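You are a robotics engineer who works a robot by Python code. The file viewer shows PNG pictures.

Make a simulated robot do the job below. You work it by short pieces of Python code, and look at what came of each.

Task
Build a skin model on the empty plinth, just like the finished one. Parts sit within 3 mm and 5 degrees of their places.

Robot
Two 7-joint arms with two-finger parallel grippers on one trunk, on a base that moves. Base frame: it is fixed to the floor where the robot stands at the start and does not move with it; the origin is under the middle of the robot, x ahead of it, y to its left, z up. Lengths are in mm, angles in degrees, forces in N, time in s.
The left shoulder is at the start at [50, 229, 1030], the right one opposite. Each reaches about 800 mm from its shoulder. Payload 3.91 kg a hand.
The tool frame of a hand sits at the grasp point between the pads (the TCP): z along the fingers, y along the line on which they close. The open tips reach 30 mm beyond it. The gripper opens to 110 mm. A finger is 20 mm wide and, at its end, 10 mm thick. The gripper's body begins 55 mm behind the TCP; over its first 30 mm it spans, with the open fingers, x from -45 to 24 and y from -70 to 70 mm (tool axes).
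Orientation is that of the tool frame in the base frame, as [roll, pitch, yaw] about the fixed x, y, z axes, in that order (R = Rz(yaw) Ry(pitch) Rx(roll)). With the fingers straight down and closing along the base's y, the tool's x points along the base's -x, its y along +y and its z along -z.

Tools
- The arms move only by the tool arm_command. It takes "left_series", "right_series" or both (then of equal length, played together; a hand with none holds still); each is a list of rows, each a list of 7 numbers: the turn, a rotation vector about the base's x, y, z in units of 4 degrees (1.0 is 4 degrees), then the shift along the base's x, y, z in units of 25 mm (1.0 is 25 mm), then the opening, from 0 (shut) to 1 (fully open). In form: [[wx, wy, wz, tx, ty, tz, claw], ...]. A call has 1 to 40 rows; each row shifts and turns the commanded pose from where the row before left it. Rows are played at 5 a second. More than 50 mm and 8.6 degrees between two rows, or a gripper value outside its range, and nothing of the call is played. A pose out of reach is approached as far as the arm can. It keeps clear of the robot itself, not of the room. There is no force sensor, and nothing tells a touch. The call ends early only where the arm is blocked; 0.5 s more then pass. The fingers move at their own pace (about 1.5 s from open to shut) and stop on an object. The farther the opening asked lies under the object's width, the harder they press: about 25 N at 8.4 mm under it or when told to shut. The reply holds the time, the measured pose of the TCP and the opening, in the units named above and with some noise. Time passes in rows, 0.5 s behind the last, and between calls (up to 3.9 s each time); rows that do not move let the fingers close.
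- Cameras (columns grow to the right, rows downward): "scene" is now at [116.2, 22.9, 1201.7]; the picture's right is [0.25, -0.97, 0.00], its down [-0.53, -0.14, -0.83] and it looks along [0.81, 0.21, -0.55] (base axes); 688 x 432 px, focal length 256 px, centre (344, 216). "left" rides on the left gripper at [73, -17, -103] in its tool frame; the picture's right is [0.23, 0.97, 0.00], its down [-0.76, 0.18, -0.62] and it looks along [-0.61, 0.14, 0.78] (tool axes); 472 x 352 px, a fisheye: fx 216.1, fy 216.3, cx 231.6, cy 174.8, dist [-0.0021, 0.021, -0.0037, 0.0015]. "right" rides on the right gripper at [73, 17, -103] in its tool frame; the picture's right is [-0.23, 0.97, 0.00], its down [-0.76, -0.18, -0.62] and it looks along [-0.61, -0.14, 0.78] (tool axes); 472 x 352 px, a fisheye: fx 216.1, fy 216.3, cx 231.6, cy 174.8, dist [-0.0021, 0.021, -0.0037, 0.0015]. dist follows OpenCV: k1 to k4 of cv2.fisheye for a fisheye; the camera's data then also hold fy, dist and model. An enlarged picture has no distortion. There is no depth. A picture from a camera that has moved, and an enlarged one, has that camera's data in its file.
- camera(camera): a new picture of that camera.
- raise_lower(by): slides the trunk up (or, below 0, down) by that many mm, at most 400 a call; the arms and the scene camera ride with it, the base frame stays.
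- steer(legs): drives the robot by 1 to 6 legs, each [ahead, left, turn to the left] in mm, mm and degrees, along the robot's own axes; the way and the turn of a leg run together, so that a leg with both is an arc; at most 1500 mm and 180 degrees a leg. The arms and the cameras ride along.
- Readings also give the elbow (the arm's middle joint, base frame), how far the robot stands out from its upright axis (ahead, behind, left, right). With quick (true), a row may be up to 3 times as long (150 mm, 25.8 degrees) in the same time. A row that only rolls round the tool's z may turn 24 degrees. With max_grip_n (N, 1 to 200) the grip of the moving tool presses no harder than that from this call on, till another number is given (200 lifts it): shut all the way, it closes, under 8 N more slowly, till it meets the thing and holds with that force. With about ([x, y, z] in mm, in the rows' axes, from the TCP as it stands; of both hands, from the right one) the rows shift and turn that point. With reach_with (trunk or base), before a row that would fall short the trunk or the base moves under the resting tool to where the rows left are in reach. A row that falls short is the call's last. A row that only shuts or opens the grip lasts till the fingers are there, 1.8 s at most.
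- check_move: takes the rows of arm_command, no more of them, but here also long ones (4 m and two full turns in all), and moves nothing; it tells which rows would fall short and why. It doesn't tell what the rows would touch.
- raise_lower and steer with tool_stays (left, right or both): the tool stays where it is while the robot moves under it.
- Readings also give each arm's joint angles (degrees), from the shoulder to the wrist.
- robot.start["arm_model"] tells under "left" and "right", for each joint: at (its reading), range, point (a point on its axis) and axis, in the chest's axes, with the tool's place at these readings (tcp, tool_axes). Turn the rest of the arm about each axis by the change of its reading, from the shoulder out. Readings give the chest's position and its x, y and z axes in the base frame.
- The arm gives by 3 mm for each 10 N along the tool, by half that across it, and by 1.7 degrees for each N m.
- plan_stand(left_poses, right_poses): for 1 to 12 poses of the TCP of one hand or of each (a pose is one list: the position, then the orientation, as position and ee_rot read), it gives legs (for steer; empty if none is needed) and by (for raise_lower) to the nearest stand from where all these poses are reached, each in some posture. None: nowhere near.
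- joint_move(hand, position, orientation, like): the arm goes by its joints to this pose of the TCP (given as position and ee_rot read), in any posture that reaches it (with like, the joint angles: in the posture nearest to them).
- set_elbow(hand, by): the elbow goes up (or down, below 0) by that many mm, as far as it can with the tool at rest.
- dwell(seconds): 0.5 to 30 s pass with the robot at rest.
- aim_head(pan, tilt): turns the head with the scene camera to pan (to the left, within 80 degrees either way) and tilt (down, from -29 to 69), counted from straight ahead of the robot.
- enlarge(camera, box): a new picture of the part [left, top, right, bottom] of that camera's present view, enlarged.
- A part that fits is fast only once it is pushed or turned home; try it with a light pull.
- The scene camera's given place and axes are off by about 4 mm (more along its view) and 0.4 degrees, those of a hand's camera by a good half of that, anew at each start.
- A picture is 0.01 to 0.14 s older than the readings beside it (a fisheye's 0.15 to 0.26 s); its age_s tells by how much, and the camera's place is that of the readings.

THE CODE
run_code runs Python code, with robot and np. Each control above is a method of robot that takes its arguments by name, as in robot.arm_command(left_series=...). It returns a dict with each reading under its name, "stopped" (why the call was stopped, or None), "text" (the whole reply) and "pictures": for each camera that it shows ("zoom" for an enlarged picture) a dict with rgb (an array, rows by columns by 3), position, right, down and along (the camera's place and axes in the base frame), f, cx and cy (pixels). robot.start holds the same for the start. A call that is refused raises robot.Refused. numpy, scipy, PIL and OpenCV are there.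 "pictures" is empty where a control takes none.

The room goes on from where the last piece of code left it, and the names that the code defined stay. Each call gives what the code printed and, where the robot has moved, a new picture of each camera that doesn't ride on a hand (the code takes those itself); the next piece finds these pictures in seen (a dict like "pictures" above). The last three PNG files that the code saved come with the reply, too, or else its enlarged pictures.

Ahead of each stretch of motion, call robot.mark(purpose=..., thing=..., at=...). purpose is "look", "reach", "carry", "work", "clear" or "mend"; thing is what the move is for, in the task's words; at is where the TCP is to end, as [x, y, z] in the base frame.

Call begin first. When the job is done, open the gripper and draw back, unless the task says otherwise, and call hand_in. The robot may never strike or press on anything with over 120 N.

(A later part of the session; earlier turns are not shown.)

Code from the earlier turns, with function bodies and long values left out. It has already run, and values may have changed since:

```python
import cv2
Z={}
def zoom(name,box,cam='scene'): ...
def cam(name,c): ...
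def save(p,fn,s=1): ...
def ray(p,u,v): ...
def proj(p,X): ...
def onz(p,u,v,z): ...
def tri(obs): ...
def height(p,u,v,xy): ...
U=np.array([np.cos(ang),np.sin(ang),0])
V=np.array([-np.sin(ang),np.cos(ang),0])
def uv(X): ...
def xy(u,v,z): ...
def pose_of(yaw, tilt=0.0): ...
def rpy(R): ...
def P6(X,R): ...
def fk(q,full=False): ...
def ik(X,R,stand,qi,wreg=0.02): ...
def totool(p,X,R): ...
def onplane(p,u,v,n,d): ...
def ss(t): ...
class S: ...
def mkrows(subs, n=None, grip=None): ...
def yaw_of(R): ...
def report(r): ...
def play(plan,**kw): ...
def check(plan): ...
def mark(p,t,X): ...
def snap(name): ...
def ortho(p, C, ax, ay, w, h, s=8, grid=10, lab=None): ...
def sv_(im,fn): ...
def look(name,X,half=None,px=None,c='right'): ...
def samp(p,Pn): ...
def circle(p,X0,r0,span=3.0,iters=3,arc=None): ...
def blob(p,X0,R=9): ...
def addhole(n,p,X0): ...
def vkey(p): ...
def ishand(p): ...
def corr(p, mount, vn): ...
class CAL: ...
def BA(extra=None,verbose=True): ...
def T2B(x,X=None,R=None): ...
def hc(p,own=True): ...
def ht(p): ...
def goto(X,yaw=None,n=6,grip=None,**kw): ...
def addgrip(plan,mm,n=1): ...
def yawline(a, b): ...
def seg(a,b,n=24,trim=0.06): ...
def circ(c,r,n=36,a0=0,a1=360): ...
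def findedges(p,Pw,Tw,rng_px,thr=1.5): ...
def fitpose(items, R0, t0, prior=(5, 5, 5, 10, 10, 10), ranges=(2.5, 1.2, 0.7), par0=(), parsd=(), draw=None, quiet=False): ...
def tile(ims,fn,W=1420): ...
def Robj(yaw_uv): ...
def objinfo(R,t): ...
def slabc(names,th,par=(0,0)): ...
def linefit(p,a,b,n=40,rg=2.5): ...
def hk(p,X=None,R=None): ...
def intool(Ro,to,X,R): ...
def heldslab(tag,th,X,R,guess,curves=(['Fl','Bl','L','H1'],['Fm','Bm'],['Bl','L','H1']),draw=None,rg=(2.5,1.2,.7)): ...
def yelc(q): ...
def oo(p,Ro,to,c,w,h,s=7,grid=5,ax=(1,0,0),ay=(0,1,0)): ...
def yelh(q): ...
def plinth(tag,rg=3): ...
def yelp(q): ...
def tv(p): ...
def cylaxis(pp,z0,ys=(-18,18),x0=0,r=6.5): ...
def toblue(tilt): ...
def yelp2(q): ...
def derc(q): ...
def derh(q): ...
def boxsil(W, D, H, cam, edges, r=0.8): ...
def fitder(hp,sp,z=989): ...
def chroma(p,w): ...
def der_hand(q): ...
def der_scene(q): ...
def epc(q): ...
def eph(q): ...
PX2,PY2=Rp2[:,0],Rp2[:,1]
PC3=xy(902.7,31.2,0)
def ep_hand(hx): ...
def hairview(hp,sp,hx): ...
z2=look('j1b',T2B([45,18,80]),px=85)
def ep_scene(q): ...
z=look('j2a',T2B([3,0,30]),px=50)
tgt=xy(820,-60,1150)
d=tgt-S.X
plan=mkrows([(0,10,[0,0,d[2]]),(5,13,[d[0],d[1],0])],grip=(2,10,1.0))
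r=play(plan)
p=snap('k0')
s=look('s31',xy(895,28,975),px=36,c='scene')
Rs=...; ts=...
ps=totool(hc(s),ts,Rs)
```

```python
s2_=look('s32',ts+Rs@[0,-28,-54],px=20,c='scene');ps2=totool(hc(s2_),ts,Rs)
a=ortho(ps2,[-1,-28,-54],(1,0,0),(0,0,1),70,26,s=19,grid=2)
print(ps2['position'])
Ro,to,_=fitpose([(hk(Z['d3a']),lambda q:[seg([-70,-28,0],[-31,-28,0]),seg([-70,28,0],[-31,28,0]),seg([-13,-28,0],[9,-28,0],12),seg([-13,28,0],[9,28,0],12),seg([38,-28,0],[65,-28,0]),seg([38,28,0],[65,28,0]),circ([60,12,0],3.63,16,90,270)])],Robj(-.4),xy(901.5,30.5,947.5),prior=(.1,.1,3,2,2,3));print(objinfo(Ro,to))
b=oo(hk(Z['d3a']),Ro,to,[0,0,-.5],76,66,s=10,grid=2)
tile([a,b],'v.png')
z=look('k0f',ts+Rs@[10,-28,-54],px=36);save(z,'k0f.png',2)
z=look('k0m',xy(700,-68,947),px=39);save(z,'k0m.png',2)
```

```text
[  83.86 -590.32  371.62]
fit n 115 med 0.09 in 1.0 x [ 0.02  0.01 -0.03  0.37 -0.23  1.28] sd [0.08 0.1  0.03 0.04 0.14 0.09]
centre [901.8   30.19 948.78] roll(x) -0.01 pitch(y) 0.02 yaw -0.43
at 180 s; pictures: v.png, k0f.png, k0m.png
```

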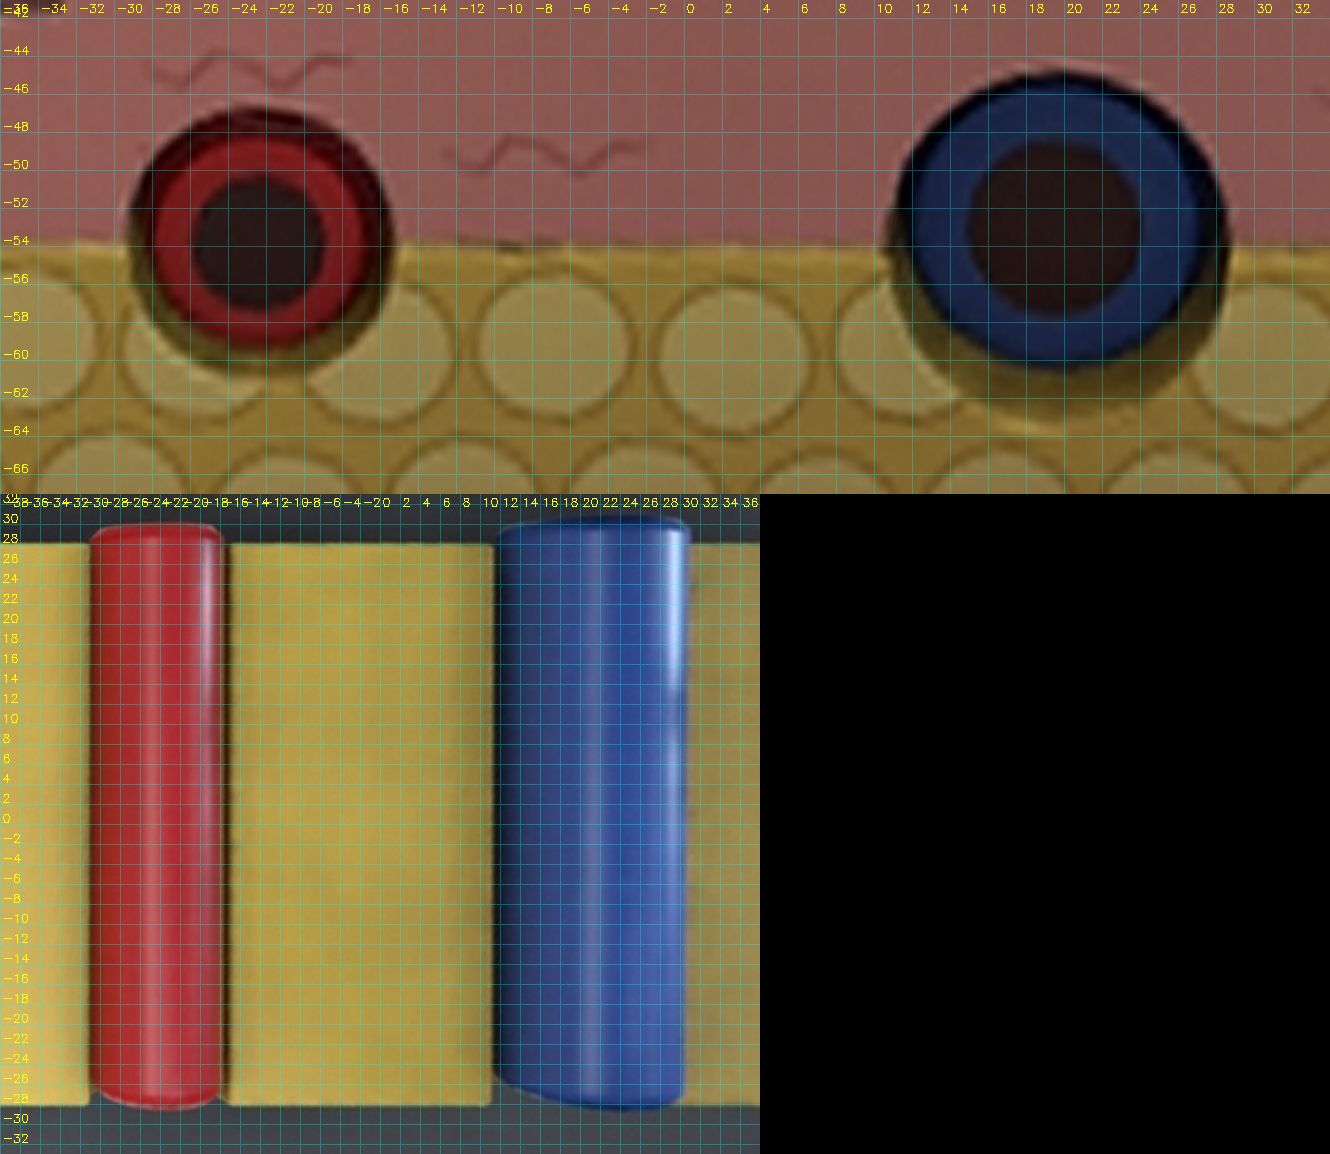

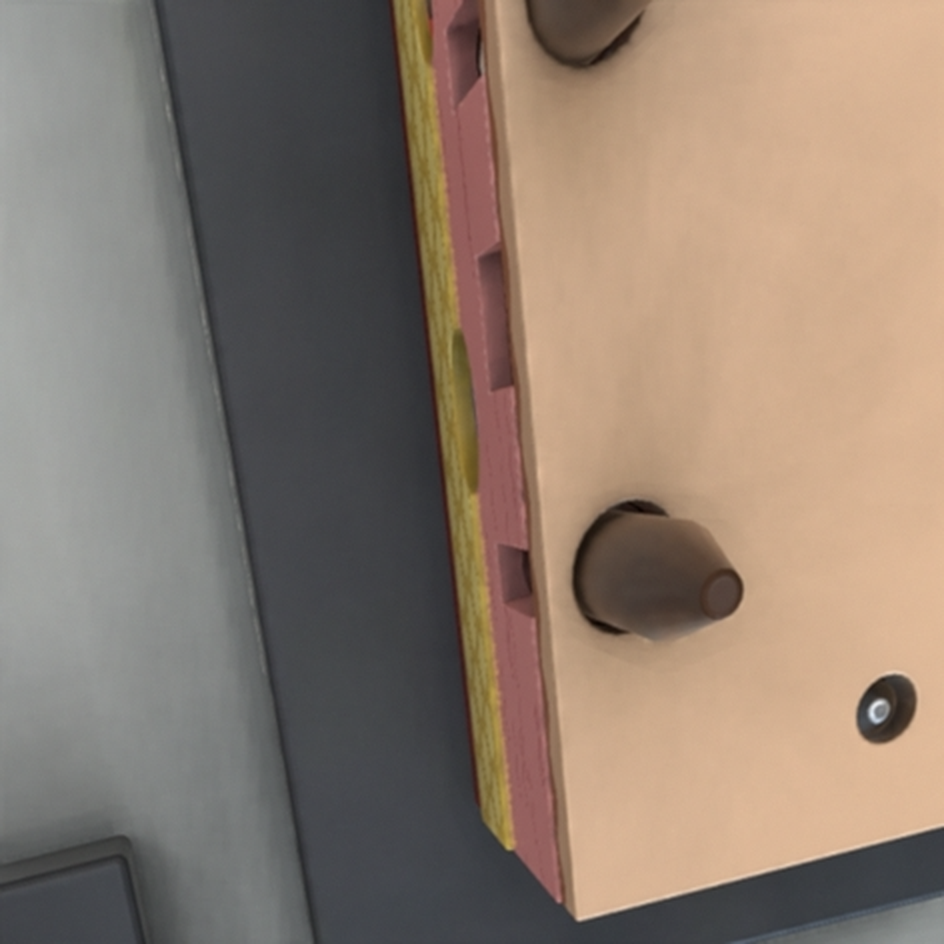

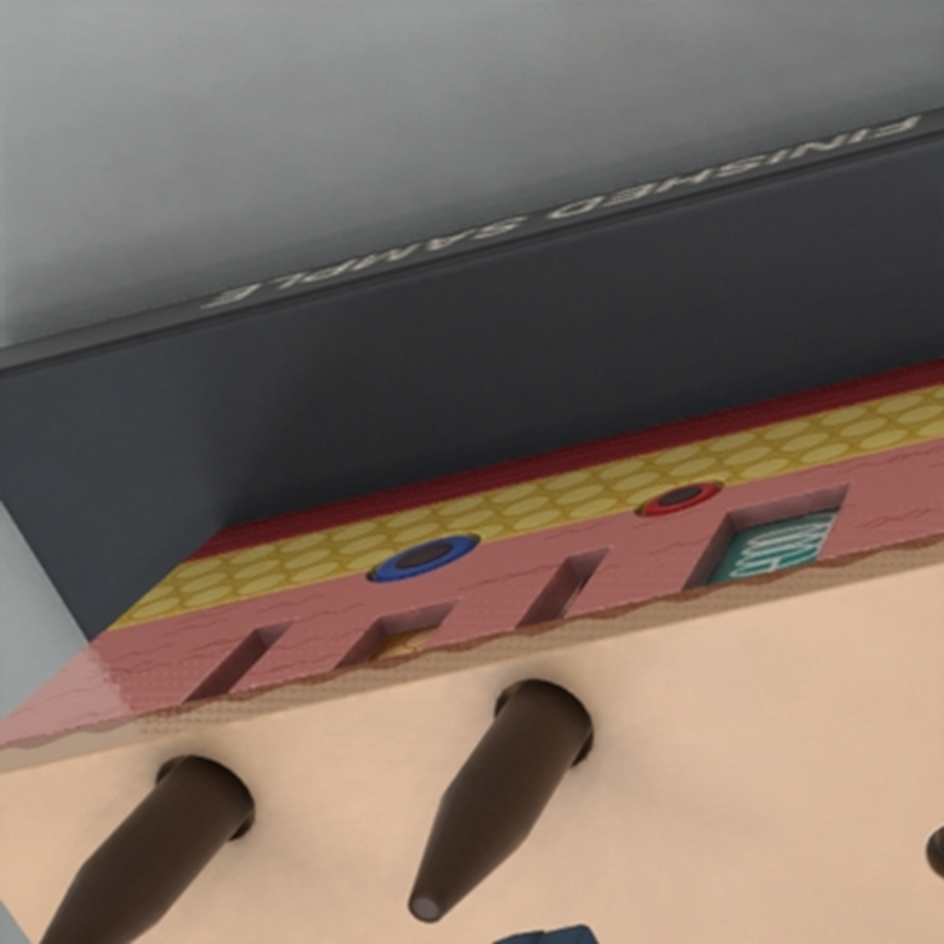

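```python
zk=hk(look('k0g',ts+Rs@[30,-20,-60],px=62))
zf=hk(Z['k0f'])
# fix the view's height from the peach top, then read the front edges of every layer
Re_,te_,_=fitpose([(zk,lambda q:[seg([-20,-28,0],[75,-28,0],40),seg([-20,28,0],[75,28,0],40),seg([75,-28,0],[75,28,0],24),circ([60,12,0],3.63)])],Robj(0),xy(902,30.5,1002),prior=(.1,.1,3,10,10,10),ranges=(3,1.5,.7));print(objinfo(Re_,te_))
zt_=te_[2]
for nm,a,b in [('plinth front',xy(843,50,zt_-99),xy(842.5,-72,zt_-99)),('plinth back',xy(962.5,30,zt_-99),xy(962,-72,zt_-99))]: print(nm,linefit(zk,a,b,rg=3))
ims=[]
for dz in(-98,-82,-54,-12):
    im=ortho(zf,xy(875,-5,zt_+dz),-V,U,90,16,s=14,grid=2,lab=(-1,1));cv2.putText(im,str(dz),(30,40),0,.7,(255,0,0),2);ims.append(im)
sv_(np.vstack(ims),'v.png');save(zk,'k0g.png',2)
```

```text
fit n 139 med 0.05 in 1.0 x [-0.01  0.    0.13 -0.24 -1.93 -0.13] sd [0.1  0.1  0.07 0.09 0.07 0.29]
centre [ 901.3    28.69 1001.87] roll(x) -0.01 pitch(y) -0.01 yaw 0.13
plinth front (array([841.04,  50.01, 902.87]), array([839.94, -71.99, 902.87]), np.float64(-0.52), 40, 0.0)
plinth back (array([1198.22,   27.88,  902.87]), array([959.6 , -72.95, 902.87]), np.float64(22.91), 1, 0.0)
at 180 s; pictures: v.png, k0g.png
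```

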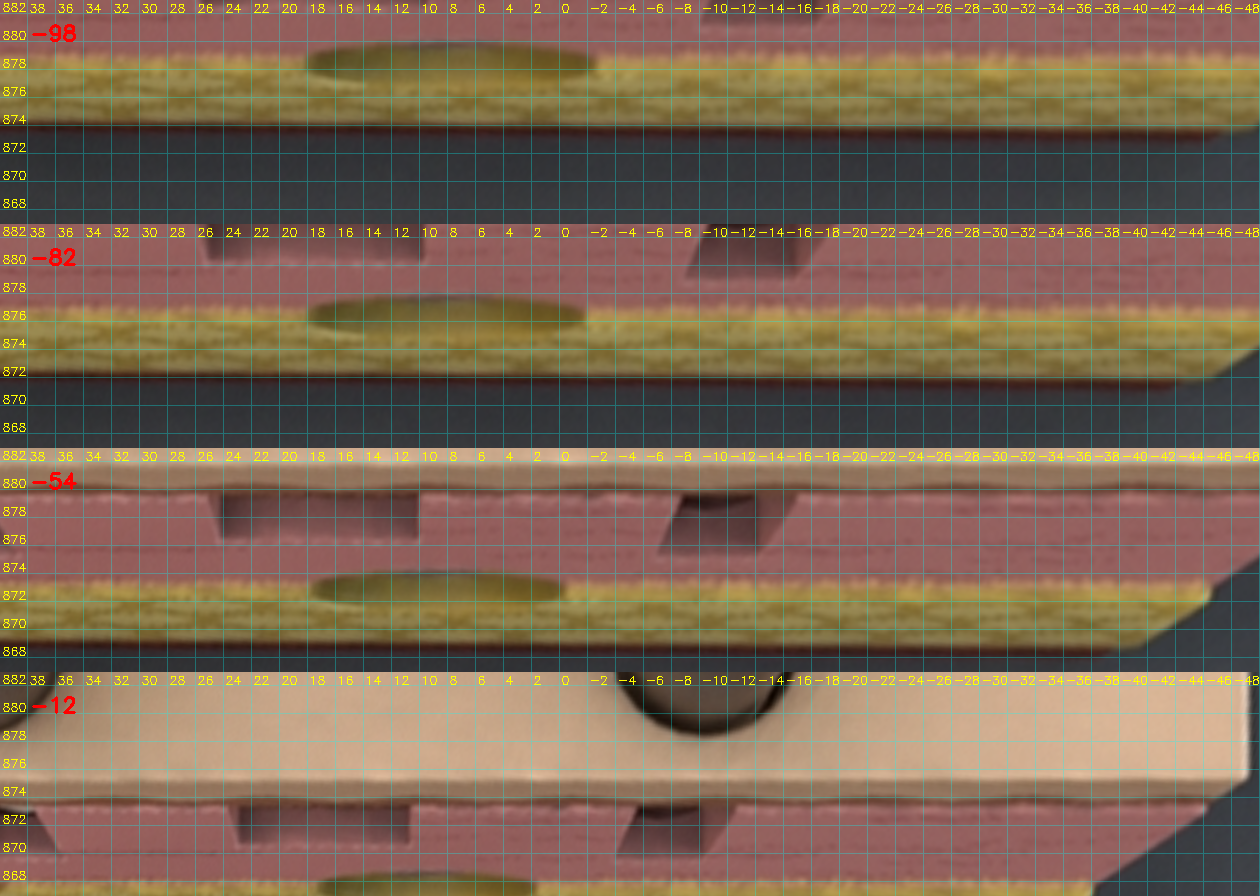

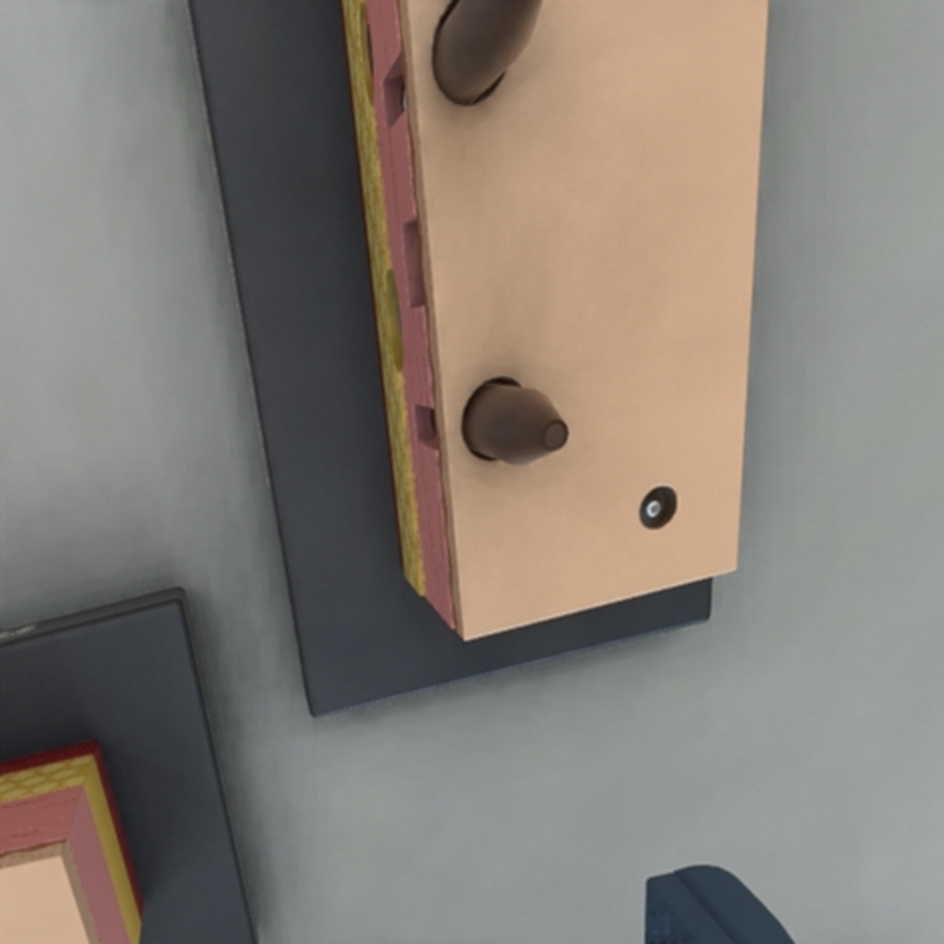

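Request:
hand_in()

```text
Handed in.
```

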